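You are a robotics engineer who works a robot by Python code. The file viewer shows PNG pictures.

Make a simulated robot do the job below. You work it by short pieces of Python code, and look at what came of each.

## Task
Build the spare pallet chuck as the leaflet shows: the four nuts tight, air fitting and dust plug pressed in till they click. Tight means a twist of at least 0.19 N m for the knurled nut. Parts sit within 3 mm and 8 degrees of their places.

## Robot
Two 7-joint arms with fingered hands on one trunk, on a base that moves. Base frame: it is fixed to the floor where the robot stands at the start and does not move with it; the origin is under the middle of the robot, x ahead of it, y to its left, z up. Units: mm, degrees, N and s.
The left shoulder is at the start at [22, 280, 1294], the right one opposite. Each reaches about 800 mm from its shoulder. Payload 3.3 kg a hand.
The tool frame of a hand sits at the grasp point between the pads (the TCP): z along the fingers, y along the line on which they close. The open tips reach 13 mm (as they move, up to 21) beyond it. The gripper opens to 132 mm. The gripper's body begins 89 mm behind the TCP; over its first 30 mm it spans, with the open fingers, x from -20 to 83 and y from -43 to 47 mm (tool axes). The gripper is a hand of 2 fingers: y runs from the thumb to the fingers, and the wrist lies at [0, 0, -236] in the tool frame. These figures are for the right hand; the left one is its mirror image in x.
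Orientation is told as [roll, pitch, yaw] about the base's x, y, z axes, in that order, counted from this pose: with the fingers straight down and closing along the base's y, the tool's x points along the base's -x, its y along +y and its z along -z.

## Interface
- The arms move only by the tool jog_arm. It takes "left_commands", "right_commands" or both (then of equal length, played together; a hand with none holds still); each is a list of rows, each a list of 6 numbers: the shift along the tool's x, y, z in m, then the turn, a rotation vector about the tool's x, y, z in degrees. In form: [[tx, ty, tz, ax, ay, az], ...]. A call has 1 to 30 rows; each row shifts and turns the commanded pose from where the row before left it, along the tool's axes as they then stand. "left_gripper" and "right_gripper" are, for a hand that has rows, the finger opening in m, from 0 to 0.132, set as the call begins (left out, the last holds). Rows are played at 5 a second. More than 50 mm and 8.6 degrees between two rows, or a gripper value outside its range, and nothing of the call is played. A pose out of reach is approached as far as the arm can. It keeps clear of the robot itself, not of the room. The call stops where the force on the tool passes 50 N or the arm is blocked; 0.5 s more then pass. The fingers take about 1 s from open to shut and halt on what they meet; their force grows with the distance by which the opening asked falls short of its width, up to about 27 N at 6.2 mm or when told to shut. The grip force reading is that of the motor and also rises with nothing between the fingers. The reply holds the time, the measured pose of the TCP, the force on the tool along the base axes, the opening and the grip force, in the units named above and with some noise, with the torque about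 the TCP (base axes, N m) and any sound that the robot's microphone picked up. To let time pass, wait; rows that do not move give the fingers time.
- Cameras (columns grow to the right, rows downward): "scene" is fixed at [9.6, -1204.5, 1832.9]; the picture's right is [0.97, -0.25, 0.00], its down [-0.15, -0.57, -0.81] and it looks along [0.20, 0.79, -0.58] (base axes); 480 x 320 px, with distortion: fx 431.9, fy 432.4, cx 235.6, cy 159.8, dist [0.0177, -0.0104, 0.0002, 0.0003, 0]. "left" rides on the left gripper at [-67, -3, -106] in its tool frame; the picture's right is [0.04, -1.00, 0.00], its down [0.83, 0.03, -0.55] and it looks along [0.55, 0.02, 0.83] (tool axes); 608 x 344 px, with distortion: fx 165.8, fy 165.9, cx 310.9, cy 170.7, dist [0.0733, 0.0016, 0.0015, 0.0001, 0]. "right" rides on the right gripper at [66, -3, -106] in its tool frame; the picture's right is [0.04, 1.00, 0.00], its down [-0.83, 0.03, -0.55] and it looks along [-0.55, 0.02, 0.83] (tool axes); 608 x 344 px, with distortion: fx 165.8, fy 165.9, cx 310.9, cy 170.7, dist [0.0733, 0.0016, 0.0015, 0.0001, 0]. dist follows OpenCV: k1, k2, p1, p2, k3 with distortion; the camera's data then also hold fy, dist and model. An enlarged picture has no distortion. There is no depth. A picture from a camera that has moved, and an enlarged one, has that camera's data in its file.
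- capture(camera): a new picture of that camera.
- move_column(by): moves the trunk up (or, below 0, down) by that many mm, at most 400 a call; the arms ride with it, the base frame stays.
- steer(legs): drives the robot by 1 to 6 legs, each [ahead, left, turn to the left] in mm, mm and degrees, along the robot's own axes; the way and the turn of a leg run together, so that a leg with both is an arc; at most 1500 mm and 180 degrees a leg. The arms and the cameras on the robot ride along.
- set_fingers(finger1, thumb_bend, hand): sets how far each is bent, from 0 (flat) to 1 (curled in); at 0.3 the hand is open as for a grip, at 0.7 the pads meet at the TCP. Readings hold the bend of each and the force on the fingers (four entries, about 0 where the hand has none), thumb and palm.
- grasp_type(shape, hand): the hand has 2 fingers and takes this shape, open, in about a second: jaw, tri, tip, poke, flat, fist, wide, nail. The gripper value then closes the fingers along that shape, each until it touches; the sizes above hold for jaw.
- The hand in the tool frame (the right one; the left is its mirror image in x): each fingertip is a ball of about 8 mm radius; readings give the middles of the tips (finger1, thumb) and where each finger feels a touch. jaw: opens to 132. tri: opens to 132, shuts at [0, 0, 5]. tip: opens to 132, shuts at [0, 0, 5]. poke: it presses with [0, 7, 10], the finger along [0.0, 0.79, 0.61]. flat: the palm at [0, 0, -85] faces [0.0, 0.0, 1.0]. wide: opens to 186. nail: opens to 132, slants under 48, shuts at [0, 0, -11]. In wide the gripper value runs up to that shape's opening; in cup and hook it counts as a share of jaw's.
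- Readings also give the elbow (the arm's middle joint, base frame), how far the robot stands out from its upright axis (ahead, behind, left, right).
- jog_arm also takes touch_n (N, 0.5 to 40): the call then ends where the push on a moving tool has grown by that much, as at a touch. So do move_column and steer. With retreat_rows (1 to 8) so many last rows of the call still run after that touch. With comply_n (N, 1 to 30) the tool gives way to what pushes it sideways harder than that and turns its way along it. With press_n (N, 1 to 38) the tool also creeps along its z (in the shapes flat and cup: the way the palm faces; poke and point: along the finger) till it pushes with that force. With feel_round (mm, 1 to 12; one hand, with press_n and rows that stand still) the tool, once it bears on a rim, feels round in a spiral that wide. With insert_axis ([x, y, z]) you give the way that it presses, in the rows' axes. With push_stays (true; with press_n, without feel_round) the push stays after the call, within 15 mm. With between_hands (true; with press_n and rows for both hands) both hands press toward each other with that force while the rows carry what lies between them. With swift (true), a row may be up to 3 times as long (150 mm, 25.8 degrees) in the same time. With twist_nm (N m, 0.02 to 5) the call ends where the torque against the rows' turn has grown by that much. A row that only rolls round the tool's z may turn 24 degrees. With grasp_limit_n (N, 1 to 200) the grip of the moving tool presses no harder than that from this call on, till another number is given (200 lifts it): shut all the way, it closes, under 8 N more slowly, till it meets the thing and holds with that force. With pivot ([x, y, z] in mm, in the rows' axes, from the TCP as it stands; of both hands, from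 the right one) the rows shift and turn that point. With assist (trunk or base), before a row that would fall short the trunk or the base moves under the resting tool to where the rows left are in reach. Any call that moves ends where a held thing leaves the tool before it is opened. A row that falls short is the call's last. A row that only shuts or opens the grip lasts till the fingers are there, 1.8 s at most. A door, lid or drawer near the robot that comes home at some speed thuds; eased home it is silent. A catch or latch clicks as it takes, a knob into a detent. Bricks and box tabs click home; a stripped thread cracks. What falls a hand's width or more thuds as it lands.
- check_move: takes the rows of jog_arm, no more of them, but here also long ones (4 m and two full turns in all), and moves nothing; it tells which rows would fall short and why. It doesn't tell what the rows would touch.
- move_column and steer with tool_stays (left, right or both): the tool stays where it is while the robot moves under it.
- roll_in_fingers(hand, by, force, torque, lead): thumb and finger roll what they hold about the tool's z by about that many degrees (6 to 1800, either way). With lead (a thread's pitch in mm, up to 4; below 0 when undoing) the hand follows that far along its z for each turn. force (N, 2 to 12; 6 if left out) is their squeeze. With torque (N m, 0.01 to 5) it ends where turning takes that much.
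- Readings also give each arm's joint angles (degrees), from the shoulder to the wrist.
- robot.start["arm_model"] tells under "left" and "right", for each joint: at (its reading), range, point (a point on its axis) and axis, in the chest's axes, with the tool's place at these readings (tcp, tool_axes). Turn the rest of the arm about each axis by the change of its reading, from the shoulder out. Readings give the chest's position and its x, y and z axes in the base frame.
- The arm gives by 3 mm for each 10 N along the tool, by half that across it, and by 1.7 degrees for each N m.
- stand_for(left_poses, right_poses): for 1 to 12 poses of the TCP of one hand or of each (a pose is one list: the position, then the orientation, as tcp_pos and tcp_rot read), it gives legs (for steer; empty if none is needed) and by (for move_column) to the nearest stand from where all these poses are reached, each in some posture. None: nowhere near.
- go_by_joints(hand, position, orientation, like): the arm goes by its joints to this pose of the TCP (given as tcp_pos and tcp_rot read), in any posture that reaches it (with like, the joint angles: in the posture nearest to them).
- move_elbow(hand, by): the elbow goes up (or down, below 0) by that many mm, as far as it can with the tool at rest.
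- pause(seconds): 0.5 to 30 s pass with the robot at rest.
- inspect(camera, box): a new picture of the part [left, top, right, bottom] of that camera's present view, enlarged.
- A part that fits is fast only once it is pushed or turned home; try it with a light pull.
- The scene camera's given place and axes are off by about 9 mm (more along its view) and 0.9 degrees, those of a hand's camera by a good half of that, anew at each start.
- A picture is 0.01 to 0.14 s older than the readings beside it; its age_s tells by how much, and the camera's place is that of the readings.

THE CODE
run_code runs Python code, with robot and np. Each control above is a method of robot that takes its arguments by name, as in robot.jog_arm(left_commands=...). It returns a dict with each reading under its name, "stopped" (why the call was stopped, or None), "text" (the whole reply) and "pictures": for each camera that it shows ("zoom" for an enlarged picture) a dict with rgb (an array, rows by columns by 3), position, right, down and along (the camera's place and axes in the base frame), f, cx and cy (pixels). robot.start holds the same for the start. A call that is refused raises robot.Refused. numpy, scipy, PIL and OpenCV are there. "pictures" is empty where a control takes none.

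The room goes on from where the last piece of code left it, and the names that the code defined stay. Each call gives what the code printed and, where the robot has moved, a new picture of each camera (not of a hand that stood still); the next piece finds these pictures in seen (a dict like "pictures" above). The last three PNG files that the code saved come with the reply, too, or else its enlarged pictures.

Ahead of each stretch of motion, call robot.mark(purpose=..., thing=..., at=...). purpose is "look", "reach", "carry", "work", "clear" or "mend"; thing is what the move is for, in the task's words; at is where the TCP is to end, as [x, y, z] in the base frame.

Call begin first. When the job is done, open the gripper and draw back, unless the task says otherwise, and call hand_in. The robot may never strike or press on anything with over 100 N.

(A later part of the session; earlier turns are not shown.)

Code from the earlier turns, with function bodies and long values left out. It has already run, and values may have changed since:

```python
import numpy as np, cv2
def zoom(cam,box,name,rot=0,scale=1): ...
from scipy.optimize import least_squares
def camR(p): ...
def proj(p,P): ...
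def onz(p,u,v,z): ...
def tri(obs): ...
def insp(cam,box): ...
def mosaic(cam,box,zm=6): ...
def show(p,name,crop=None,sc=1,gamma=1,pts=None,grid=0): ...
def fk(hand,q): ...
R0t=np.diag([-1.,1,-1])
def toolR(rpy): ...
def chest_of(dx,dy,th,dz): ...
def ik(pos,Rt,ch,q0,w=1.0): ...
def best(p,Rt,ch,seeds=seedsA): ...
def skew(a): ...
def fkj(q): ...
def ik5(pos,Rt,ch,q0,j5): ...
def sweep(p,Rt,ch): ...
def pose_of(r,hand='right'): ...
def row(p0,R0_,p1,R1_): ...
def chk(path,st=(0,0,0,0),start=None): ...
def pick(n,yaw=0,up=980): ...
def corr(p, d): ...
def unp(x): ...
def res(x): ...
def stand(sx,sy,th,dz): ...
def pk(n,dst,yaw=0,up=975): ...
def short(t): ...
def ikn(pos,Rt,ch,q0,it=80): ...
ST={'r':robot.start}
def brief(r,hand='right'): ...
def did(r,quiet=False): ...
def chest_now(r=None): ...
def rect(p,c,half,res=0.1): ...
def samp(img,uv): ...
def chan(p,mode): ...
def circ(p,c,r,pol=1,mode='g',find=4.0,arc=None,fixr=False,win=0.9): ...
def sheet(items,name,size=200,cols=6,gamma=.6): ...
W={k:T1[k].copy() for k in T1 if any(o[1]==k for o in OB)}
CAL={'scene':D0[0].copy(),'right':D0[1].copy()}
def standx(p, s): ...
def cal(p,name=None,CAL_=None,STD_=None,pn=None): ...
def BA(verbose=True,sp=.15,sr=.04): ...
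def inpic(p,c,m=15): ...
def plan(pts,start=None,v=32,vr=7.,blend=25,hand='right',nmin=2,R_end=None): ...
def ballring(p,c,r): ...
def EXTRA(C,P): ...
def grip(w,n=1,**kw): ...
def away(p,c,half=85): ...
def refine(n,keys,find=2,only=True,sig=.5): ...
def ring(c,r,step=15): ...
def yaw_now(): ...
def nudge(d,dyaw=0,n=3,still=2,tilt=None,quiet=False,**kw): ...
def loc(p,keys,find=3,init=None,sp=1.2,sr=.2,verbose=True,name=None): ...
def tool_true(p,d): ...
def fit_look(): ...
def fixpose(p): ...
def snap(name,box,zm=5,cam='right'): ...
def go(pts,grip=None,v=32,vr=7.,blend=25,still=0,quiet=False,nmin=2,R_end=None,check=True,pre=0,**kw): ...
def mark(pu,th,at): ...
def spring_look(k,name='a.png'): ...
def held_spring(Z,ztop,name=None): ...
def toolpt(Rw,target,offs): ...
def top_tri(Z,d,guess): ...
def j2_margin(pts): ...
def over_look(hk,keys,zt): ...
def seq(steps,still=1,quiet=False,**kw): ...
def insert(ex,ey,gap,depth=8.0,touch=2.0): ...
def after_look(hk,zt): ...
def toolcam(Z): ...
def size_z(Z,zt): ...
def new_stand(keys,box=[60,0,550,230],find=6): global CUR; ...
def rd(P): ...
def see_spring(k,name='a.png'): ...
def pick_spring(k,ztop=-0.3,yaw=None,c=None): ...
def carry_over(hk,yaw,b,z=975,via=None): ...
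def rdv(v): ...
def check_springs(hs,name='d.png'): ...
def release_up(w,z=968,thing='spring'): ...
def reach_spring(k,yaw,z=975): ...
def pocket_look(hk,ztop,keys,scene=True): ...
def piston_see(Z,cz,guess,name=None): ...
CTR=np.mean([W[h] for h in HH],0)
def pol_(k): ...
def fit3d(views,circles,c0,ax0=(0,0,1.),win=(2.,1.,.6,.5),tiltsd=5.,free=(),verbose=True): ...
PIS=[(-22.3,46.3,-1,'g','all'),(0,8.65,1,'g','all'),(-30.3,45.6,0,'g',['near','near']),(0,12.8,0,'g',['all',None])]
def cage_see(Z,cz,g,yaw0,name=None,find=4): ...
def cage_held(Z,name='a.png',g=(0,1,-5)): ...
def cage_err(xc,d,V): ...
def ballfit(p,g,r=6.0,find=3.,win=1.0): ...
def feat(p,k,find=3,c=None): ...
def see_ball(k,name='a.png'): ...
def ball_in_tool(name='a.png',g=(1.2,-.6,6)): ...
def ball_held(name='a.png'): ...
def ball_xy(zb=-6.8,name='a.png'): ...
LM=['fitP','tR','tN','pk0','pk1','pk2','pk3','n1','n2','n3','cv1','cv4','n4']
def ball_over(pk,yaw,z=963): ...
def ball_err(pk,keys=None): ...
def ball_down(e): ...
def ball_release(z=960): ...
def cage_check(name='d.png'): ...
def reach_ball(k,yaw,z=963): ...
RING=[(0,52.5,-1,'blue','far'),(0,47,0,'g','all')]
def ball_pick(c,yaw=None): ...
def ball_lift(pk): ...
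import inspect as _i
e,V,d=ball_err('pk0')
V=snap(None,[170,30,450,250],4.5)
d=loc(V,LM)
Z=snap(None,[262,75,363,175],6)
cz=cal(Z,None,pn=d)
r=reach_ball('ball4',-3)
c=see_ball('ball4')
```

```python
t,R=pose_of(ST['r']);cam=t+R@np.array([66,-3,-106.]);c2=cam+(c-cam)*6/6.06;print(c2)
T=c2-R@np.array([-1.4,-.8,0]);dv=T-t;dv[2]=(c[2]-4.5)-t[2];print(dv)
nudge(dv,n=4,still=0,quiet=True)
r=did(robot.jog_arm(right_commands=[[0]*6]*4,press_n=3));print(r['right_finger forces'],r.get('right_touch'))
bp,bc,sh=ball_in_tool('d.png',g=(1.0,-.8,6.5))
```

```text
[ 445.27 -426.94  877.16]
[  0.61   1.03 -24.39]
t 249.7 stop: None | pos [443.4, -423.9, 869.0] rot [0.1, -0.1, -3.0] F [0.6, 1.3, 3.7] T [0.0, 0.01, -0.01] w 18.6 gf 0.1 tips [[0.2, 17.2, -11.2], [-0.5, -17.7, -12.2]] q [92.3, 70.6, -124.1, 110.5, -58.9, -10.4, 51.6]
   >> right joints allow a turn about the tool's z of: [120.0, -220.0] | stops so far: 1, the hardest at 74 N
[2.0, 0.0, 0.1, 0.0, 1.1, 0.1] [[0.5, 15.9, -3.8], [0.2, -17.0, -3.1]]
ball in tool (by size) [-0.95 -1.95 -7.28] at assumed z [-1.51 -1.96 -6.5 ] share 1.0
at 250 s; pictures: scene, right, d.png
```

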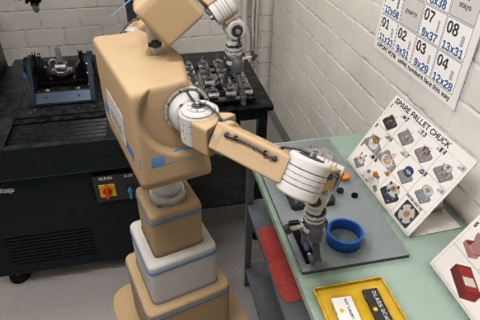

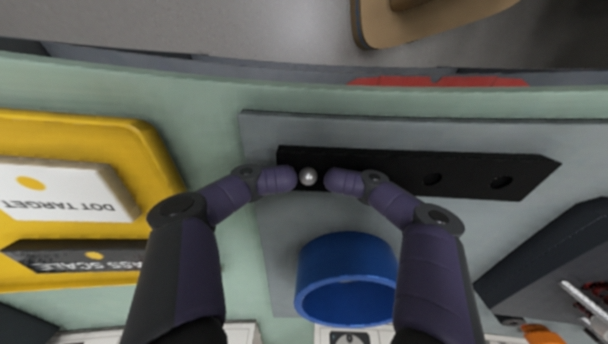

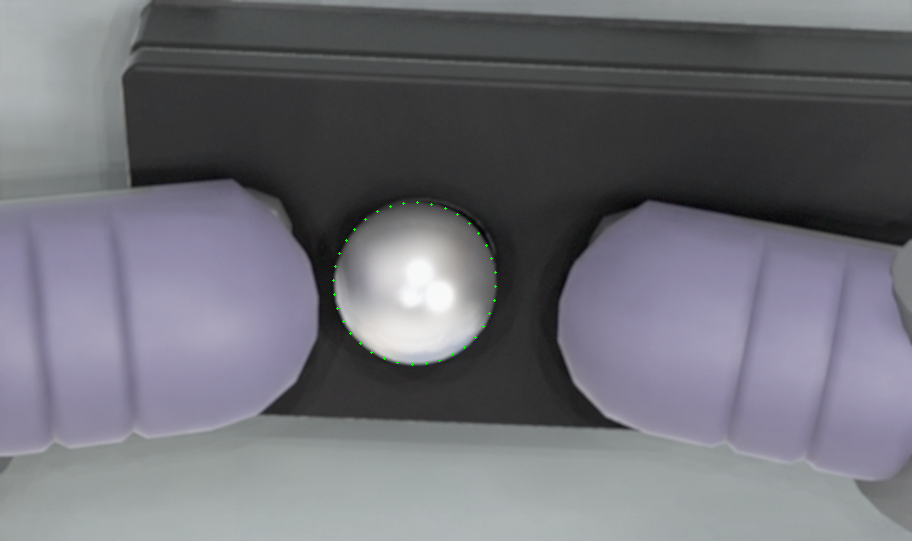

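```python
r=did(robot.jog_arm(right_commands=[[0]*6]*2,right_gripper=0.0,grasp_limit_n=5,press_n=3));print(r['right_finger forces'],r.get('right_touch'))
BT=ball_lift('pk2')
```

```text
t 250.6 stop: None | pos [443.1, -424.1, 869.0] rot [0.0, 0.0, -3.0] F [0.8, 0.3, 2.2] T [-0.01, 0.0, 0.0] w 9.2 gf 4.7 tips [[-0.2, 11.1, -10.2], [-0.7, -14.1, -11.8]] q [92.3, 70.6, -124.1, 110.5, -58.9, -10.4, 51.6]
   >> right joints allow a turn about the tool's z of: [120.0, -220.0] | stops so far: 1, the hardest at 74 N
[1.7, 0.0, 0.0, 0.0, 1.6, 0.1] [[-0.8, 6.1, -7.5], [-0.2, -10.7, -5.6]]
t 251.8 stop: None | pos [443.9, -425.3, 893.3] rot [0.0, 0.0, -3.0] F [-0.6, -0.3, 0.2] T [0.0, -0.02, 0.03] w 6.9 gf 4.7 tips [[0.1, 10.3, -11.3], [0.0, -11.8, -12.7]] q [96.2, 72.7, -122.2, 113.6, -64.5, -9.0, 53.2]
   >> right joints allow a turn about the tool's z of: [120.0, -220.0] | stops so far: 1, the hardest at 74 N
[3.1, 0.1, 0.0, 0.0, 3.2, 0.0] [[-1.7, 4.5, -7.9], [-0.4, -6.4, -7.3]]
ball in tool [-1.3  -1.05 -6.8 ] 5.34
at 252 s; pictures: scene, right, b.png
```

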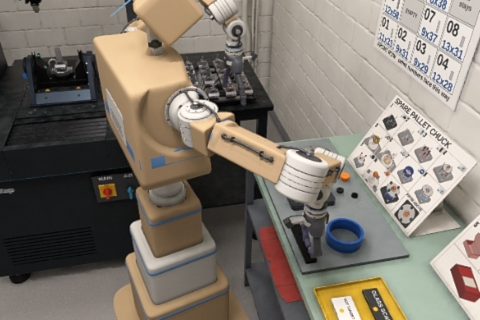

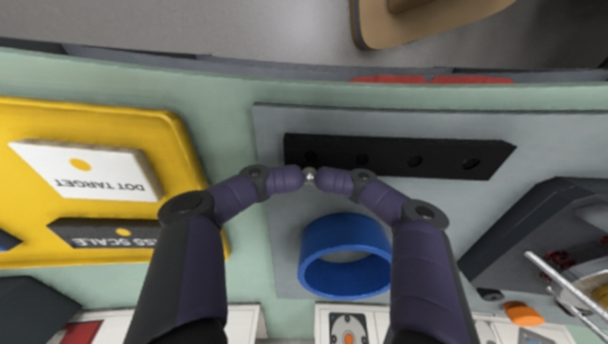

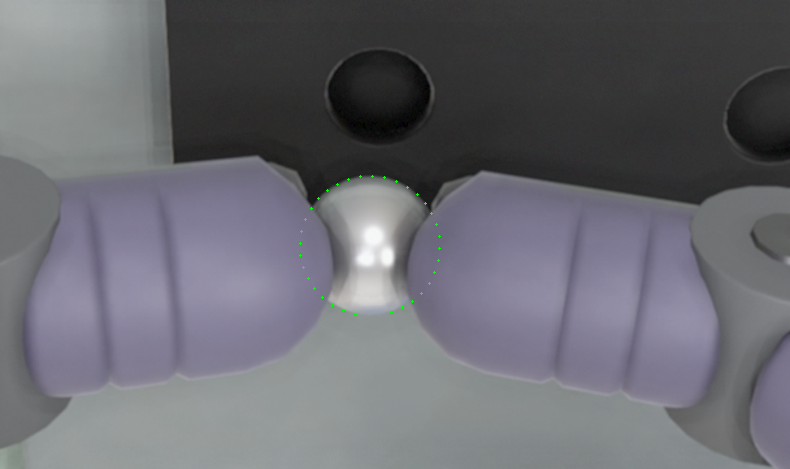

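```python
e,V,d=ball_over('pk2',-3)
```

```text
[25, 76]
t 255.8 stop: None | pos [529.0, -157.1, 963.3] rot [0.0, 0.0, -3.0] F [-0.1, -0.1, 0.2] T [0.0, -0.01, -0.01] w 7.0 gf 5.0 tips [[0.1, 10.3, -11.3], [0.0, -11.8, -12.7]] q [100.2, 20.2, -113.0, 90.2, -70.3, 8.9, 84.5]
   >> right joints allow a turn about the tool's z of: [90.0, -270.0] | stops so far: 1, the hardest at 74 N
[2.9, 0.0, 0.0, 0.0, 2.9, 0.0]
loc [-0.1   0.45  0.61  0.1  -0.14 -0.05] {'fitP': 0.04, 'pk2': 0.08, 'n1': 0.04}
true-read [ 0.33  4.29 -0.16] ball centre - pocket rim [ 1.74 -0.79 56.22]
at 256 s; pictures: scene, right, c.png, a.png
```

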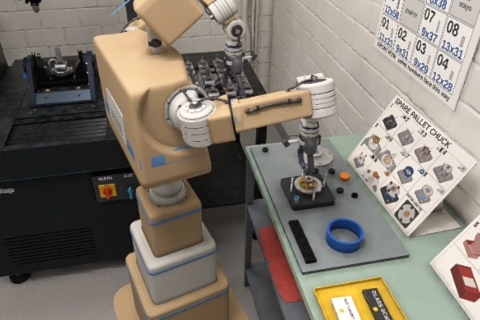

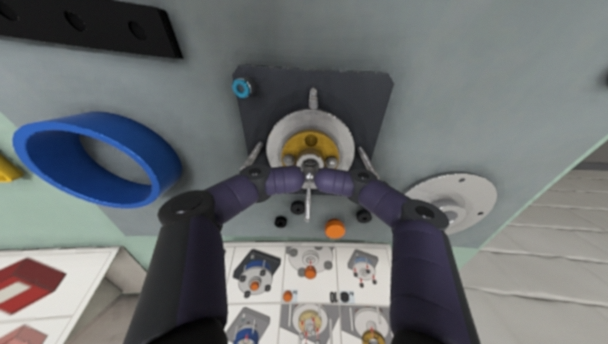

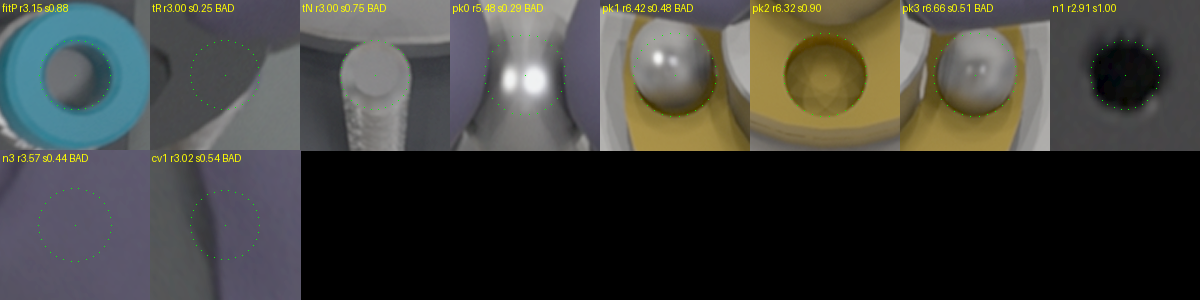

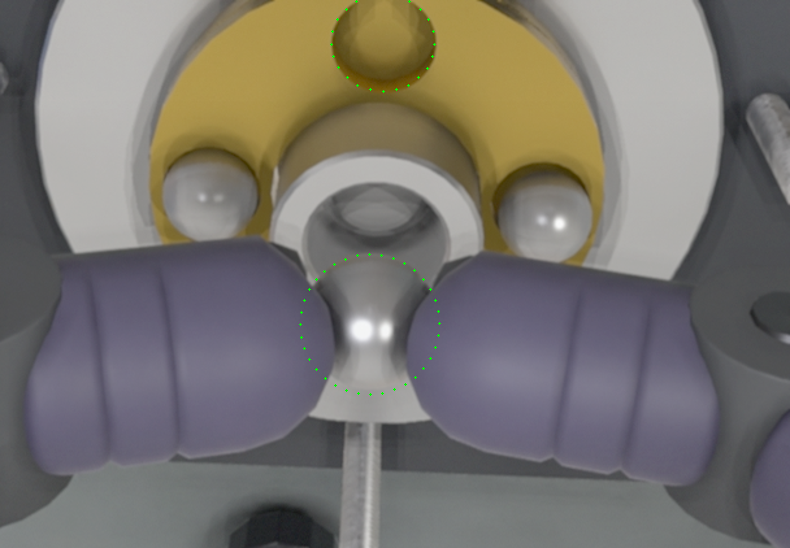

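```python
dv=rdv(-e+[0,0,7.5]);w=np.array([1,2,3,3,3,2,1.]);w/=w.sum();wl=np.array([.3,.35,.25,.1,0,0,0])
r=seq([(dv[0]*a,dv[1]*a,dv[2]*b_) for a,b_ in zip(wl,w)]+[(0,0,-1.0)]*5,still=1,touch_n=2.4);print(r['right_finger forces'],r.get('right_touch'))
e,V,d=ball_err('pk2')
```

```text
t 259.4 stop: stopped in row 12 (right hand): the force on the tool changed by as much as was asked; the commanded pose now lies on the row's line, as far along as the tool got | pos [526.0, -154.6, 911.6] rot [-0.1, 0.0, -3.0] F [-1.6, -1.2, 1.7] T [-0.02, 0.02, 0.02] w 7.2 gf 5.5 tips [[0.7, 10.2, -12.1], [0.0, -11.8, -12.7]] q [93.4, 18.7, -115.1, 86.1, -66.1, 4.2, 82.5]
   >> right joints allow a turn about the tool's z of: [100.0, -270.0] | stops so far: 1, the hardest at 74 N | stopped in row 12 (right hand): the force on the tool changed by as much as was asked; the commanded pose now lies on the row's line, as far along as the tool got
[3.8, 0.1, 0.0, 0.0, 4.4, 0.1] [[-2.2, 4.8, -5.9], [-2.1, -7.0, -4.6]]
loc [-0.49  1.17  1.23  0.05  0.08 -0.04] {'fitP': 0.01, 'n1': 0.01}
true-read [ 1.15  3.42 -0.32] ball centre - pocket rim [-0.43  0.87  4.36]
at 261 s; pictures: scene, right, c.png, a.png
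```

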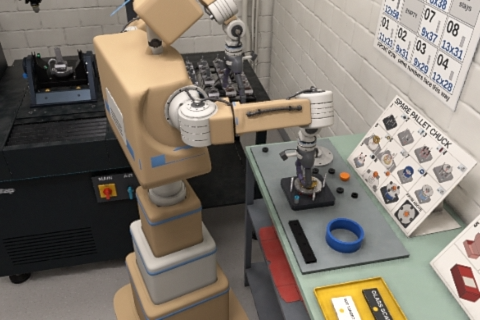

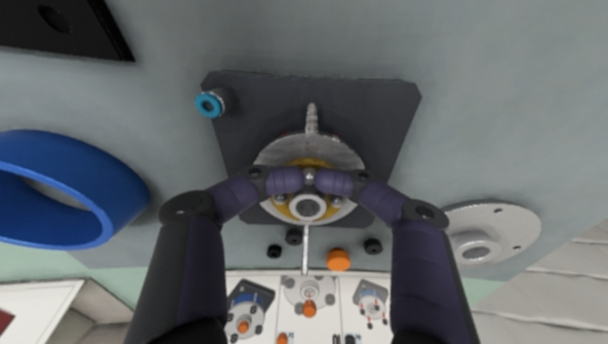

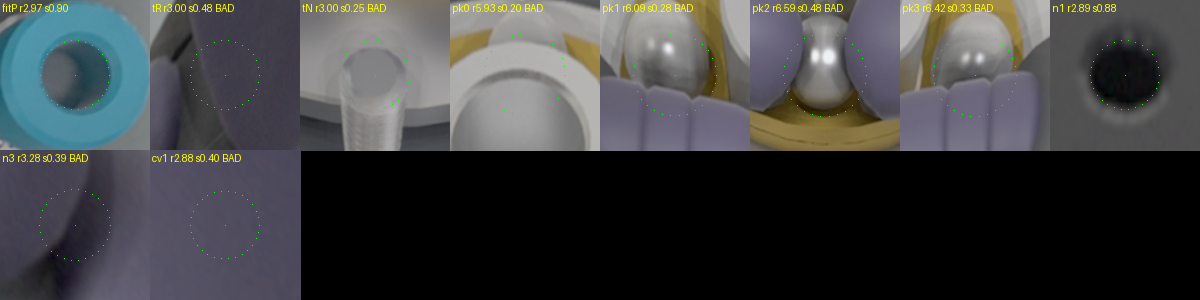

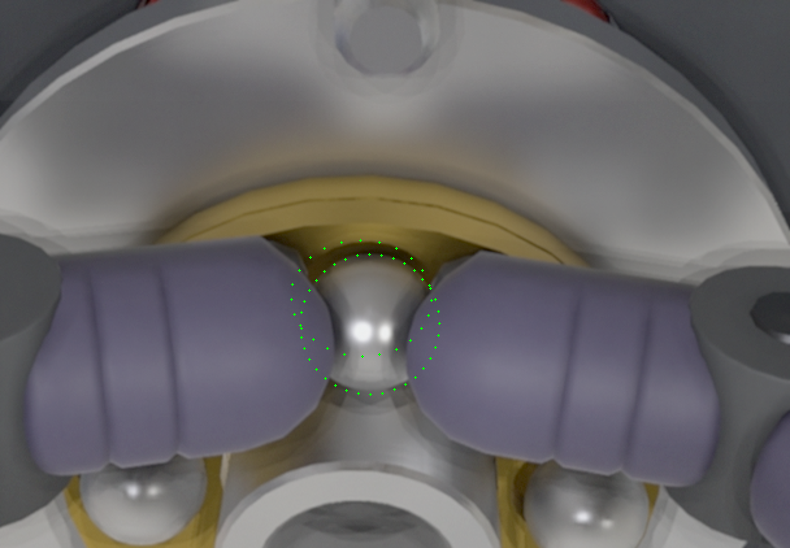

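```python
r=ball_release(965)
V=snap(None,[170,30,450,250],4.5);d=loc(V,LM)
Z=snap(None,[262,110,363,200],6);cz=cal(Z,None,pn=d)
show(Z,'a.png',sc=1.3,gamma=.7,pts=proj(cz,np.vstack([ballring(cz,W[k]+[0,0,2],6) for k in ('pk0','pk1','pk2','pk3')])))
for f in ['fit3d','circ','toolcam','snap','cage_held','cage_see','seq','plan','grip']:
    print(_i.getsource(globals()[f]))
print(RING,PIS)
```

```text
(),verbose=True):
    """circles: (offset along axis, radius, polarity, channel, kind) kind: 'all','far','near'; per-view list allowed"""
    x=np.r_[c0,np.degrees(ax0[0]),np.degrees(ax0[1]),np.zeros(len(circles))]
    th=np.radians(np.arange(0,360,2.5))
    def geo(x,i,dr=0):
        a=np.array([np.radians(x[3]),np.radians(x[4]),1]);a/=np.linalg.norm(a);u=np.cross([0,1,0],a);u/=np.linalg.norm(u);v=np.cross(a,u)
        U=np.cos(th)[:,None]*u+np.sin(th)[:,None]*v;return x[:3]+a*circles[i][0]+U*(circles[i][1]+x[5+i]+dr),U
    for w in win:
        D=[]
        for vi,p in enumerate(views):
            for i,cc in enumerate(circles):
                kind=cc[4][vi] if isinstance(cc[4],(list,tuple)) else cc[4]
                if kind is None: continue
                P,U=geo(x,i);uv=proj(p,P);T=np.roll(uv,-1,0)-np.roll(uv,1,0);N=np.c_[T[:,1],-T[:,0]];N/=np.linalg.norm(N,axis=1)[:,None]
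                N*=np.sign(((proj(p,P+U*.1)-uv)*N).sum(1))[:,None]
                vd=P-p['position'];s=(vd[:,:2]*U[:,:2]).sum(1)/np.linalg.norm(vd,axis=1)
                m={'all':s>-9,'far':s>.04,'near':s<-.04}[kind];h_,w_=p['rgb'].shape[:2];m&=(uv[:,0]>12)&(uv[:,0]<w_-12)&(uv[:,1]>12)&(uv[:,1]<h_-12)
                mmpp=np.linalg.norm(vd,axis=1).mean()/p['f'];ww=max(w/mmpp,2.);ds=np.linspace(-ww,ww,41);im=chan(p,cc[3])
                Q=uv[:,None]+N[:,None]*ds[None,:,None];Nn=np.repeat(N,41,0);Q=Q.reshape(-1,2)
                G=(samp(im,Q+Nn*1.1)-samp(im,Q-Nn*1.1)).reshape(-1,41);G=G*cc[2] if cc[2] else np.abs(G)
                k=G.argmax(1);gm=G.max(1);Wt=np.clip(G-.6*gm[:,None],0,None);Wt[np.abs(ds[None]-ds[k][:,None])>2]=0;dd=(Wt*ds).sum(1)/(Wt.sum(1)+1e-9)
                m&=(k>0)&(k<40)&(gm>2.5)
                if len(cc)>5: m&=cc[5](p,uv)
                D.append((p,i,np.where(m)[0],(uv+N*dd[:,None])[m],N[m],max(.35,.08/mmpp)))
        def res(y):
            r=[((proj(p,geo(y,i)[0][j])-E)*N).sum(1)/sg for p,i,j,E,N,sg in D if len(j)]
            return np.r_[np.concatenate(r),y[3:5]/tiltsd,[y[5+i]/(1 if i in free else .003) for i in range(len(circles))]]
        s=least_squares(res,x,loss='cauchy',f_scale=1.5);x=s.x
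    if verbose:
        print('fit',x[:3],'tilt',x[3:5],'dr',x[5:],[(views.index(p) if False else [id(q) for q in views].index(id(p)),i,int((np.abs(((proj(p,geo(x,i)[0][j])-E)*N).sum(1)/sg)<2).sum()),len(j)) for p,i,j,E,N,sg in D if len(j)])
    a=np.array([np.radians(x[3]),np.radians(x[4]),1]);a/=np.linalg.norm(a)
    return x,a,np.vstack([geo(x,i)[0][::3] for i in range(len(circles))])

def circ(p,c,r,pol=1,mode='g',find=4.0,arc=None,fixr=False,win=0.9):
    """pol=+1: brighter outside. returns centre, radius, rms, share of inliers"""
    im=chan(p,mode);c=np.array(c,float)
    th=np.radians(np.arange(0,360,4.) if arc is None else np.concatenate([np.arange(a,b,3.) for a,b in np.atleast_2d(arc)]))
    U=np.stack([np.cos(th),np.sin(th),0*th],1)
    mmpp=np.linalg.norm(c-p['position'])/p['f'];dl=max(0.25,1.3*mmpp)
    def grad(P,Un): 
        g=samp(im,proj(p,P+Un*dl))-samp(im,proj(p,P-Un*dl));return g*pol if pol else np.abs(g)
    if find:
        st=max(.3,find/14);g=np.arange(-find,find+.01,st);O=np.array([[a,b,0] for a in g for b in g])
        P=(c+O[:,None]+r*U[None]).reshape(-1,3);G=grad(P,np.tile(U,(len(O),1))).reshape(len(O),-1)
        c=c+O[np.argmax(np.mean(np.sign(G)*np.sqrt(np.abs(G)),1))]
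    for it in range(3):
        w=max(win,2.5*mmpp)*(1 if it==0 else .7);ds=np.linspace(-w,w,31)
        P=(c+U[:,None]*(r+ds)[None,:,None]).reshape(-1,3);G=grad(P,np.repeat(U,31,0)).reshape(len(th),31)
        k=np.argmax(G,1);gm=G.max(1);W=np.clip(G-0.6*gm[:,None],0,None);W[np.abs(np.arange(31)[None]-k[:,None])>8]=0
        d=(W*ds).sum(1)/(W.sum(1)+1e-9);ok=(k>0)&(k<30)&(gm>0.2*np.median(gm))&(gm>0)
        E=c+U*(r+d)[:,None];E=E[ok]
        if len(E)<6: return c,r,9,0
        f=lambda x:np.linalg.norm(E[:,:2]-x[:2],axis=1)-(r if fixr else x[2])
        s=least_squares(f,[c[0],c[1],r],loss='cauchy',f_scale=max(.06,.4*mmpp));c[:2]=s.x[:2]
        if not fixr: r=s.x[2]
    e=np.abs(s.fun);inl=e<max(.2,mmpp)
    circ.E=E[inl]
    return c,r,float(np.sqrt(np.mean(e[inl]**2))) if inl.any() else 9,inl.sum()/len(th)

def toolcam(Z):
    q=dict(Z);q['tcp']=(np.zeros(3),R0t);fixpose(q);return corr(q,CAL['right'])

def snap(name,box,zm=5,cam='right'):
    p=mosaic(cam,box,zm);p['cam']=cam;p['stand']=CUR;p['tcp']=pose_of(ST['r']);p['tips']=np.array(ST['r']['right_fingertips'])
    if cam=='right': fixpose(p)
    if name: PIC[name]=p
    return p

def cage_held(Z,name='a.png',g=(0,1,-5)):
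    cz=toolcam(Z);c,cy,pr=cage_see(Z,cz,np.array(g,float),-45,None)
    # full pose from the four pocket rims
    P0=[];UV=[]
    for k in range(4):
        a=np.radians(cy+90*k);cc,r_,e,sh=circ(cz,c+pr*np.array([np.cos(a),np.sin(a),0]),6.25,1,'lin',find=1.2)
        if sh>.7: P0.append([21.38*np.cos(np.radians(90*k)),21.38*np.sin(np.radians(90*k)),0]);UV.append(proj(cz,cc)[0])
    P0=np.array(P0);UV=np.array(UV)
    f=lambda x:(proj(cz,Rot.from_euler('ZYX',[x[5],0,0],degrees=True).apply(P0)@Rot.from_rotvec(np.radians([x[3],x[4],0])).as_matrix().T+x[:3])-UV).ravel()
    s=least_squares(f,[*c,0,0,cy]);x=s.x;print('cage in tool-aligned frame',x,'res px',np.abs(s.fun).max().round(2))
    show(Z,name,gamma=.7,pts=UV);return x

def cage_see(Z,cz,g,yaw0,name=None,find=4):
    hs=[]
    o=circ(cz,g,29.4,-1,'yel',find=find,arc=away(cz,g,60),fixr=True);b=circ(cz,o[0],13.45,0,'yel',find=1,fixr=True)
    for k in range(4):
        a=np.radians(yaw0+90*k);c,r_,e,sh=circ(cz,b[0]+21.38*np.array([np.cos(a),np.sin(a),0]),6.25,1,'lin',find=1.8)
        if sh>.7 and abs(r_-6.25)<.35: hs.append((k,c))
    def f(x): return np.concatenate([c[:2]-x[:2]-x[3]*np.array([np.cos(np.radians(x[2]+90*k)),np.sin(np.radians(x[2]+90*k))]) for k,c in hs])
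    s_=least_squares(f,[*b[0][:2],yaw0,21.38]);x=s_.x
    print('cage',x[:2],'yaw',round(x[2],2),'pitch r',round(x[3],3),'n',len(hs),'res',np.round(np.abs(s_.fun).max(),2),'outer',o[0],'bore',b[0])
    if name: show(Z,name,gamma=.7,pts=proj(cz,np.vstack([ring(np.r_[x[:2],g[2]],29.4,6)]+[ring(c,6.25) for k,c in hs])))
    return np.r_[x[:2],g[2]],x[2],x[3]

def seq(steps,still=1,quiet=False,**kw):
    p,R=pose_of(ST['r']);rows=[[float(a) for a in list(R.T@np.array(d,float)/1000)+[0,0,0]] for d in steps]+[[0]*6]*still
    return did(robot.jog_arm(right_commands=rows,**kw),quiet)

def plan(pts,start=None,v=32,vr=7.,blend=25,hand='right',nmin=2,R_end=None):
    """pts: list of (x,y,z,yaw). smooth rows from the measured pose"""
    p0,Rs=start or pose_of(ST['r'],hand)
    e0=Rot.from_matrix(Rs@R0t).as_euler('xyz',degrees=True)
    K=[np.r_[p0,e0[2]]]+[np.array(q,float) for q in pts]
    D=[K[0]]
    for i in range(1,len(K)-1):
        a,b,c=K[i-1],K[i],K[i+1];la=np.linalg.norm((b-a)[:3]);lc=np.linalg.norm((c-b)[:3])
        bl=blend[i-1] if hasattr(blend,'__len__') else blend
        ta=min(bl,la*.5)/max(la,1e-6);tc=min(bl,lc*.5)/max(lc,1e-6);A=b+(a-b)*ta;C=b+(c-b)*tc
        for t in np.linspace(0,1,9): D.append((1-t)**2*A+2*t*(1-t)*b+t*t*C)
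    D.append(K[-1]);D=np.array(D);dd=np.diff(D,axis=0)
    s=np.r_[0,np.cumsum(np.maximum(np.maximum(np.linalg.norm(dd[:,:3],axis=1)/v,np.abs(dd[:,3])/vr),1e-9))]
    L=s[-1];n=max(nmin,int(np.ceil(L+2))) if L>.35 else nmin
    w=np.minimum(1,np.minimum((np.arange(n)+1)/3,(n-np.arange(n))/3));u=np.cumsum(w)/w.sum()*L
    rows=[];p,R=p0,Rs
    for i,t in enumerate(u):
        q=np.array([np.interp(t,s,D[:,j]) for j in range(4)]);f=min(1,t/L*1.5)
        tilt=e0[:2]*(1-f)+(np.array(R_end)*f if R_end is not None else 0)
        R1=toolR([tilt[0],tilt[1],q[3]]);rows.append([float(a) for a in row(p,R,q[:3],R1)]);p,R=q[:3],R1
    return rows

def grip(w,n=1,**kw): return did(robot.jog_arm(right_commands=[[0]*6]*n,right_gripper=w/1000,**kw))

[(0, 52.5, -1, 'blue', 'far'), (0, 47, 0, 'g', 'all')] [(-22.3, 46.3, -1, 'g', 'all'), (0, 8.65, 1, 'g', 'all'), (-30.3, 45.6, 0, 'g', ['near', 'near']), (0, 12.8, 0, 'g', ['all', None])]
at 263 s; pictures: scene, right, a.png
```

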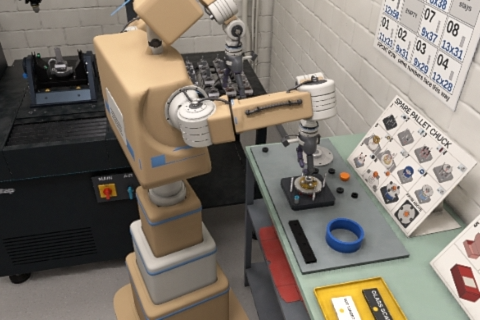

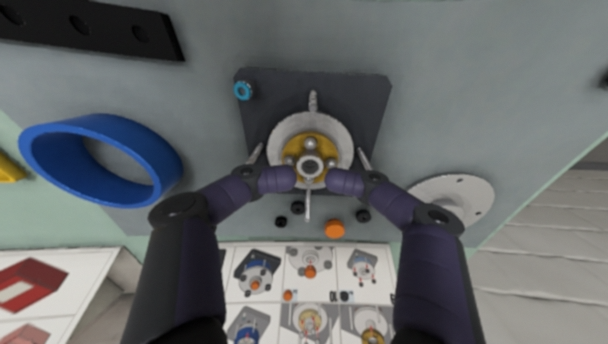

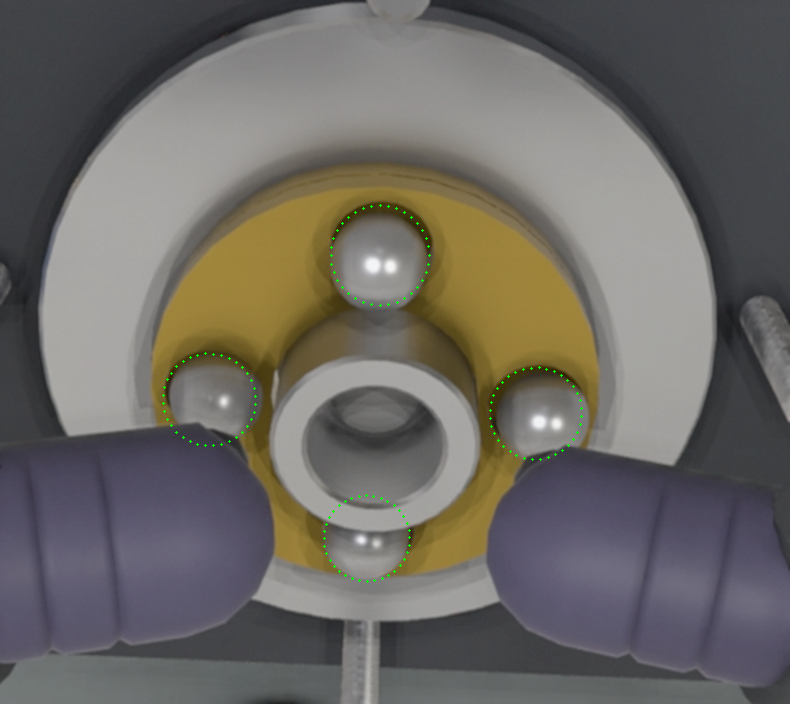

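```python
zoom('right',[200,235,410,344],'a.png',rot=180)
zoom('right',[5,95,195,220],'b.png')
zoom('scene',[340,85,480,240],'c.png')
```

```text
at 263 s; pictures: a.png, b.png, c.png
```

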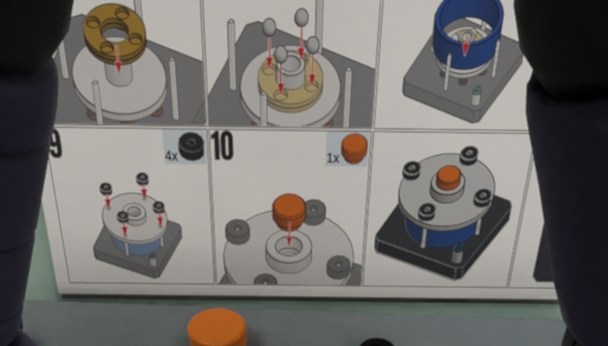

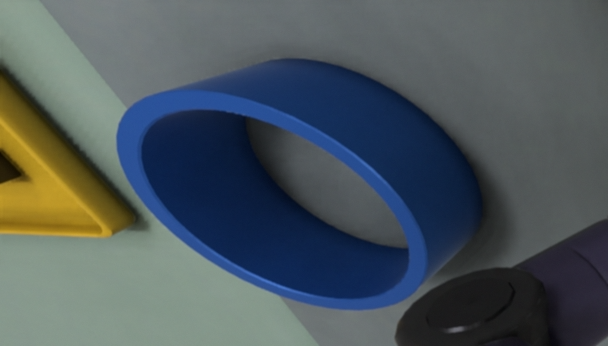

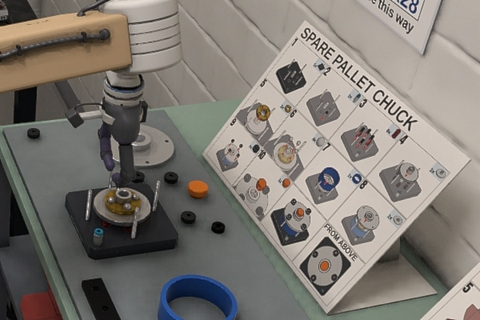

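```python
s=rd(W['ring']);p,_=pose_of(ST['r'])
mark('reach','blue ring',[s[0],s[1],895])
pts=[(p[0]+5,p[1]-30,980,2),(s[0]+1,s[1]+1,975,42),(s[0]+1,s[1]+1,928,42)];print(j2_margin(pts))
r=go(pts,grip=132,blend=[15,35],v=28,still=1)
Z=snap(None,[190,50,430,260],4);cz=corr(Z,CAL['right'])
RING=[(0,54.4,-1,'blue','far'),(0,47.1,0,'g','all'),(-38.7,54.4,-1,'blue','near'),(-38.7,47.1,0,'blue','far')]
import inspect;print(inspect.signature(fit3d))
x,a,P=fit3d([cz],RING,s);show(Z,'a.png',gamma=.7,pts=proj(cz,P));print(s)
```

```text
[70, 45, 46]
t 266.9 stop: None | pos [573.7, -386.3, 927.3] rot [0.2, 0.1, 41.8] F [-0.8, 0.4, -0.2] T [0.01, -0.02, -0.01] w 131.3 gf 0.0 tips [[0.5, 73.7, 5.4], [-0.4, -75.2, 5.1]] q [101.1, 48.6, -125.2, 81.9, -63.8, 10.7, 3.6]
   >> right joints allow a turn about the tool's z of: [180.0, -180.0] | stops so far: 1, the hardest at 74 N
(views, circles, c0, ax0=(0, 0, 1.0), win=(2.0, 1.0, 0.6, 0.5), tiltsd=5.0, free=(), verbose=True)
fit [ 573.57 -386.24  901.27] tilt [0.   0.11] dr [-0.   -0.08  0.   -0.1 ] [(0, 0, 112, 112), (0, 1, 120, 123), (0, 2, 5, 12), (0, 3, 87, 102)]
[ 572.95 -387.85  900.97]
at 267 s; pictures: scene, right, a.png
```

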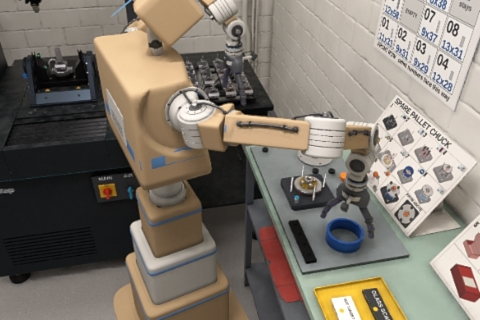

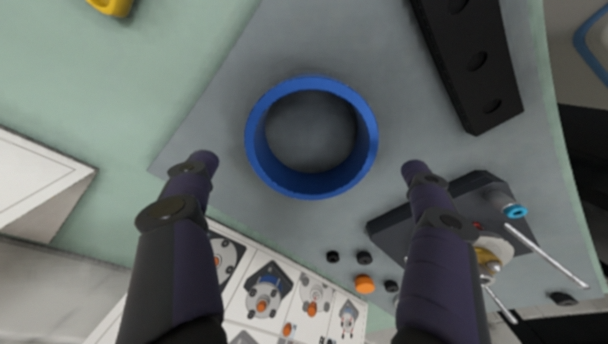

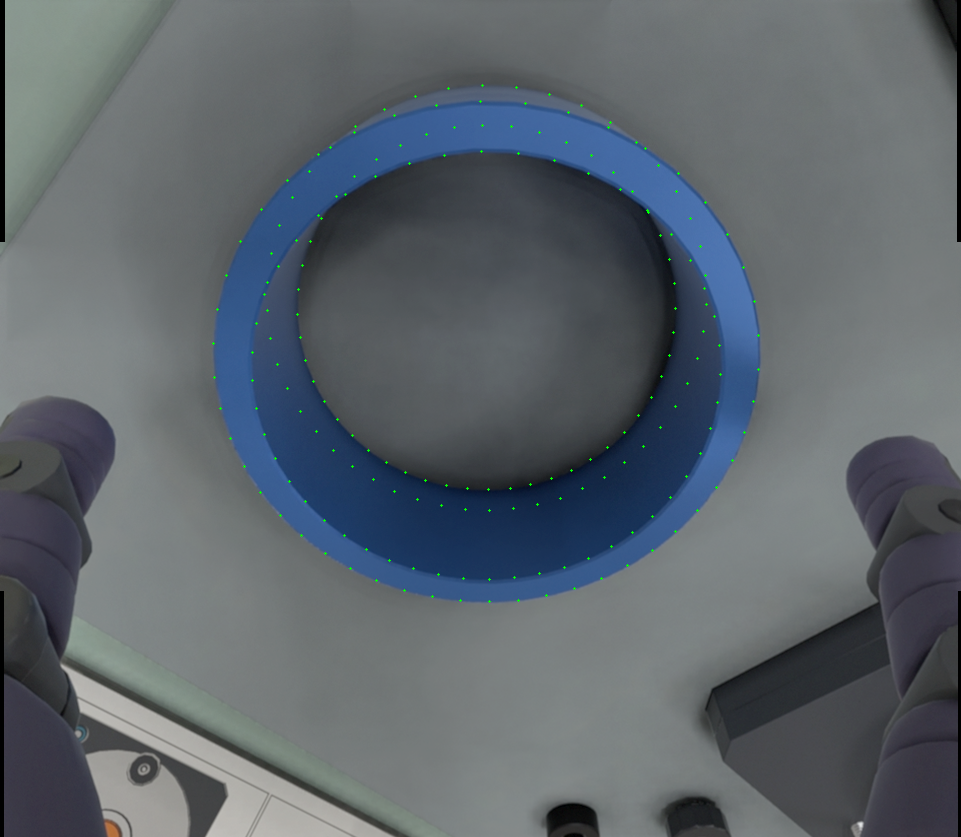

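```python
t,R=pose_of(ST['r']);T=x[:3]-R@np.array([-.7,-.7,0]);dv=T-t;dv[2]=894.8-t[2];print(dv)
w=np.array([1,2,2.5,2,1.]);w/=w.sum()
r=seq([dv*a for a in w],still=0)
assert abs(r['right_contact_force'][2])<3
r=grip(0,1,grasp_limit_n=12);print(r['right_finger forces'],r.get('right_touch'))
def ring_held(name='a.png',g=(0,0,7.)):
    Z=snap(None,[170,60,450,300],3.5);cz=toolcam(Z);x,a,P=fit3d([cz],RING,np.array(g),win=(3,2,1,.6,.5));show(Z,name,gamma=.7,pts=proj(cz,P));return x,a
xh,ah=ring_held()
```

```text
[ -1.12   0.11 -32.5 ]
t 268.4 stop: None | pos [571.8, -385.9, 894.8] rot [0.2, 0.1, 41.8] F [0.1, 0.4, 0.1] T [-0.01, -0.01, -0.01] w 131.3 gf 0.1 tips [[0.5, 73.7, 5.4], [-0.4, -75.2, 5.1]] q [95.9, 47.4, -125.2, 79.2, -59.9, 9.2, 3.2]
   >> right joints allow a turn about the tool's z of: [180.0, -180.0] | stops so far: 1, the hardest at 74 N
t 270.3 stop: None | pos [571.8, -386.0, 895.0] rot [0.1, 0.1, 41.8] F [0.8, -0.1, 0.8] T [0.04, 0.05, -0.04] w 103.2 gf 11.7 tips [[-0.1, 58.0, 5.9], [-0.3, -60.2, 4.4]] q [95.9, 47.4, -125.2, 79.2, -59.9, 9.3, 3.2]
   >> right joints allow a turn about the tool's z of: [180.0, -180.0] | stops so far: 1, the hardest at 74 N
[11.7, 0.0, 0.1, 0.1, 12.1, 0.0] [[0.6, 52.8, 6.1], [-1.4, -55.8, 2.2]]
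fit [ 0.07 -1.5   5.89] tilt [-0.03  0.35] dr [-0.   -0.14  0.   -0.18] [(0, 0, 94, 109), (0, 1, 118, 123), (0, 2, 13, 17), (0, 3, 94, 101)]
at 270 s; pictures: scene, right, a.png
```

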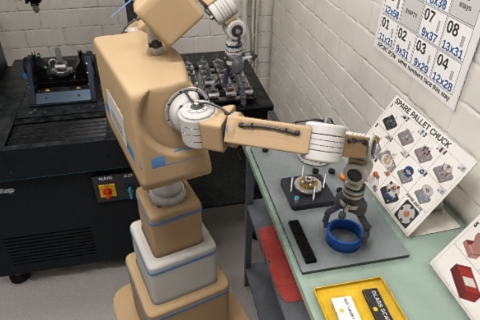

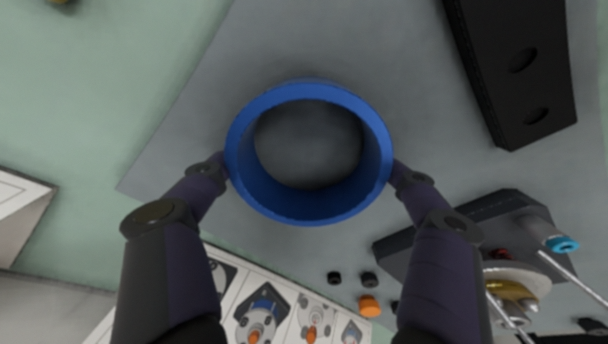

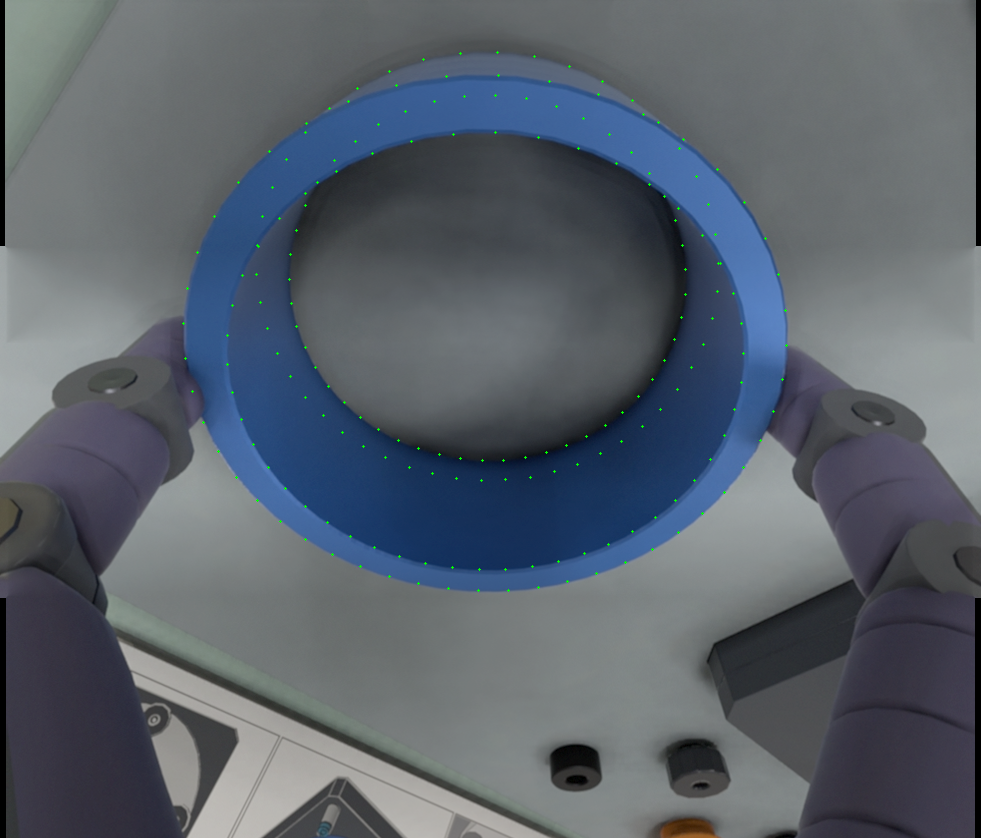

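```python
p,R=pose_of(ST['r']);Rg=toolR([0,0,42]);cT=R0t@xh[:3]
T=rd(np.r_[CTR[:2],921.2])-Rg@cT;print(T)
mark('carry','blue ring',T)
pts=[(p[0],p[1],994,42),(T[0],T[1],992,42),(T[0],T[1],983,42)];print(j2_margin(pts))
r=go(pts,blend=[45,6],v=24,still=2);print(r['right_finger forces'],r.get('right_touch'),r.get('right_mean force'))
xh,ah=ring_held()
V=snap(None,[170,20,470,260],4.2);d=loc(V,LM,name='c.png')
```

```text
[ 549.31 -157.12  916.31]
[44, 77, 78]
t 274.5 stop: None | pos [550.7, -156.8, 982.9] rot [0.1, 0.0, 42.2] F [0.0, 0.0, -3.4] T [-0.03, 0.03, 0.0] w 102.0 gf 12.2 tips [[-0.4, 58.5, 5.8], [-0.3, -60.2, 4.4]] q [102.4, 19.0, -113.8, 84.4, -71.2, 13.0, 34.9]
   >> right joints allow a turn about the tool's z of: [140.0, -220.0] | stops so far: 1, the hardest at 74 N
[11.9, 0.0, 0.1, 0.0, 11.7, 0.2] [[0.8, 52.4, 5.2], [-1.3, -54.5, 2.8]] [0.25, -0.1, -2.45]
fit [-0.37 -1.3   6.15] tilt [-0.76  0.35] dr [-0.33 -0.36  0.   -0.2 ] [(0, 0, 96, 110), (0, 1, 108, 121), (0, 2, 15, 17), (0, 3, 85, 98)]
loc [-1.17  0.02  0.27 -0.01  0.2  -0.04] {'cv4': 0.01}
at 275 s; pictures: scene, right, a.png, c.png
```

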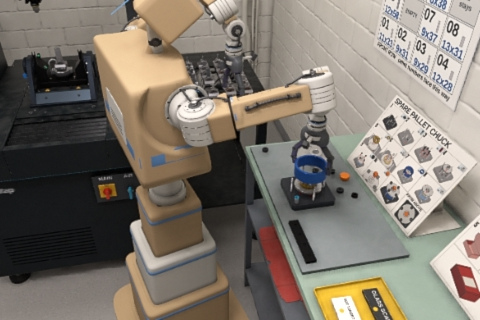

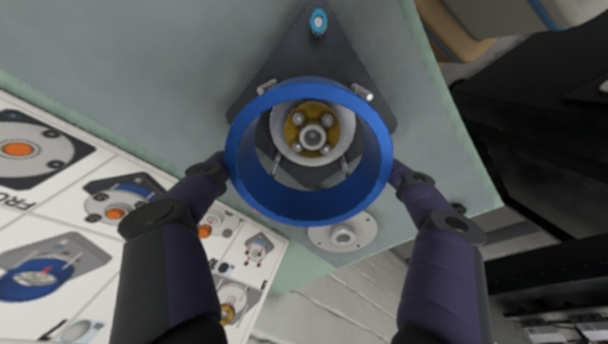

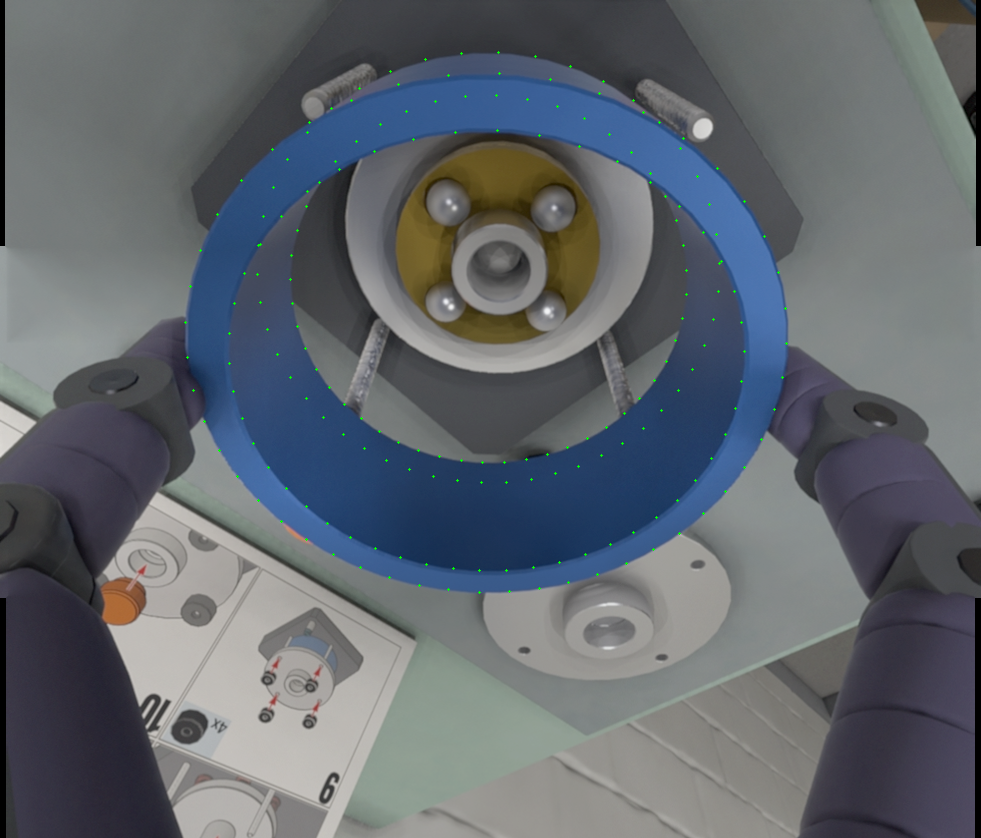

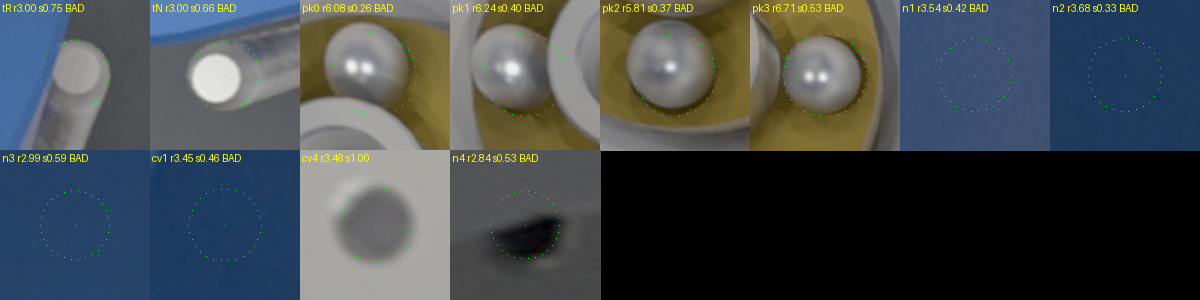

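```python
src=_i.getsource(fit3d).replace("circles[i][1]+x[5+i]+dr","circles[i][1]+(x[5+i] if i in free else 0)+dr").replace("y[5+i]/(1 if i in free else .003)","y[5+i]")
exec(src)
print({k:np.round(W[k],2) for k in ['tF','tL','tN','tR','hubP','fitP','cv1','cv2','cv3','cv4','cvh']})
Z=snap(None,[200,5,430,260],5);cz=toolcam(Z)
x,a,P=fit3d([cz],RING,np.array([0,-1.3,6.]),win=(2,1,.6,.5))
x2,a2,P=fit3d([cz],RING,np.array([0,-1.3,6.]),win=(2,1,.6,.5),free=(0,1,2,3))
print(x[:3]-38.7*a,x2[:3]-38.7*a2)
c=cal(Z,None,pn=d);its=[]
for k,r0,pol in [('tN',2.1,-1),('tR',2.1,-1),('hubP',8.65,1),('fitP',3.1,0),('cv2',3.5,1),('cv3',3.5,1),('cv4',3.5,1)]:
    cc,r_,e,sh=circ(c,W[k],r0,pol,'g',find=2,win=.5);print(k,cc-W[k],round(r_,2),round(sh,2));its.append((c,cc,r_,k))
sheet(its,'c.png',150,8)
```

```text
{'tF': array([ 607.87, -156.75,  941.51]), 'tL': array([552.75, -95.81, 941.51]), 'tN': array([ 491.81, -150.92,  941.51]), 'tR': array([ 546.93, -211.86,  941.51]), 'hubP': array([ 549.26, -153.71,  926.93]), 'fitP': array([ 486.64, -210.87,  907.62]), 'cv1': array([660.95, -11.64, 868.91]), 'cv2': array([723.55,  41.67, 868.91]), 'cv3': array([670.14, 104.24, 868.91]), 'cv4': array([607.49,  50.93, 868.91]), 'cvh': array([664.81,  45.27, 883.54])}
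fit [ 0.07 -1.28  5.63] tilt [-0.6   0.36] dr [0. 0. 0. 0.] [(0, 0, 92, 111), (0, 1, 110, 122), (0, 2, 0, 17), (0, 3, 89, 101)]
fit [ 0.58 -1.3   4.94] tilt [-0.54  0.33] dr [0.48 0.31 0.67 0.19] [(0, 0, 102, 112), (0, 1, 120, 128), (0, 2, 17, 17), (0, 3, 94, 102)]
[  0.47  -1.52 -33.07] [  0.94  -1.52 -33.76]
tN [0.15 1.22 0.  ] 2.09 1.0
tR [1.16 0.35 0.  ] 2.02 0.7
hubP [1.22 0.72 0.  ] 8.95 0.73
fitP [0.75 0.43 0.  ] 2.89 0.82
cv2 [-0.    0.74  0.  ] 3.46 0.96
cv3 [-0.34  0.28  0.  ] 3.44 1.0
cv4 [0.01 0.06 0.  ] 3.58 1.0
at 275 s; pictures: c.png
```

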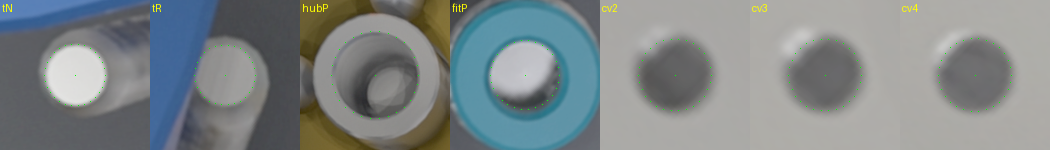

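```python
for k in 'FLNR': W['f'+k]=np.r_[W['t'+k][:2],942.4]
FE={'fF':(2.1,0),'fL':(2.1,0),'fN':(2.1,0),'fR':(2.1,0),'fitP':(3.05,0),'hubP':(8.75,1),**{f'cv{i}':(3.5,1) for i in (1,2,3,4)},**{f'n{i}':(3.05,1) for i in (1,2,3,4)}}
def loc2(p,keys,find=2.5,init=None,sp=1.5,sr=.2,name=None,minsh=.68):
    d=np.zeros(6) if init is None else np.array(init)
    for it in range(2):
        c=cal(p,None,pn=d);ks=[];uv=[];its=[]
        for k in keys:
            if not inpic(c,W[k]): continue
            r0,pol=FE[k];cc,r,e,sh=circ(c,W[k],r0,pol,'g',find=find if it==0 else .6,win=.5);good=sh>=minsh and abs(r-r0)<.3
            its.append((c,cc,r,f'{k} r{r:.2f} s{sh:.2f} {"" if good else "BAD"}'))
            if good: ks.append(k);uv.append(proj(c,cc)[0])
        P=np.array([W[k] for k in ks]);uv=np.array(uv);sg=(0.12*p['f']/np.linalg.norm(P-c['position'],axis=1)+.15)[:,None]
        s=least_squares(lambda x:np.r_[((proj(cal(p,None,pn=x),P)-uv)/sg).ravel(),x/np.array([sp]*3+[sr]*3)],d,loss='soft_l1');d=s.x
    c=cal(p,None,pn=d)
    print('loc',d,{k:np.round((onz(c,*u,W[k][2])-W[k])[:2],2).tolist() for k,u in zip(ks,uv)})
    if name: sheet(its,name,150,8)
    return d
d=loc2(Z,['fN','fR','hubP','fitP','cv2','cv3','cv4'],init=d,name='c.png')
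t,R=tool_true(Z,d);Rr=R@R0t
for xx,aa in((x,a),(x2,a2)):
    top=t+Rr@xx[:3];ax=Rr@aa;print('top-CTR',top-CTR,'bottom-CTR',top-38.7*ax-CTR,'tilt',np.degrees(ax[:2]))
print(t-Z['tcp'][0])
```

```text
loc [-1.5  -1.5   0.28  0.14  0.12 -0.28] {'fN': [-0.31, 0.2], 'fR': [0.11, -0.23], 'hubP': [0.38, -0.05], 'fitP': [0.04, 0.16], 'cv2': [-0.08, -0.01], 'cv3': [-0.02, 0.13], 'cv4': [-0.03, -0.25]}
top-CTR [  1.85  -1.35 105.1 ] bottom-CTR [ 2.31 -1.12 66.4 ] tilt [-0.68 -0.35]
top-CTR [  2.24  -1.02 104.41] bottom-CTR [ 2.66 -0.79 65.71] tilt [-0.62 -0.34]
[ 0.08  2.53 -0.91]
at 275 s; pictures: c.png
```

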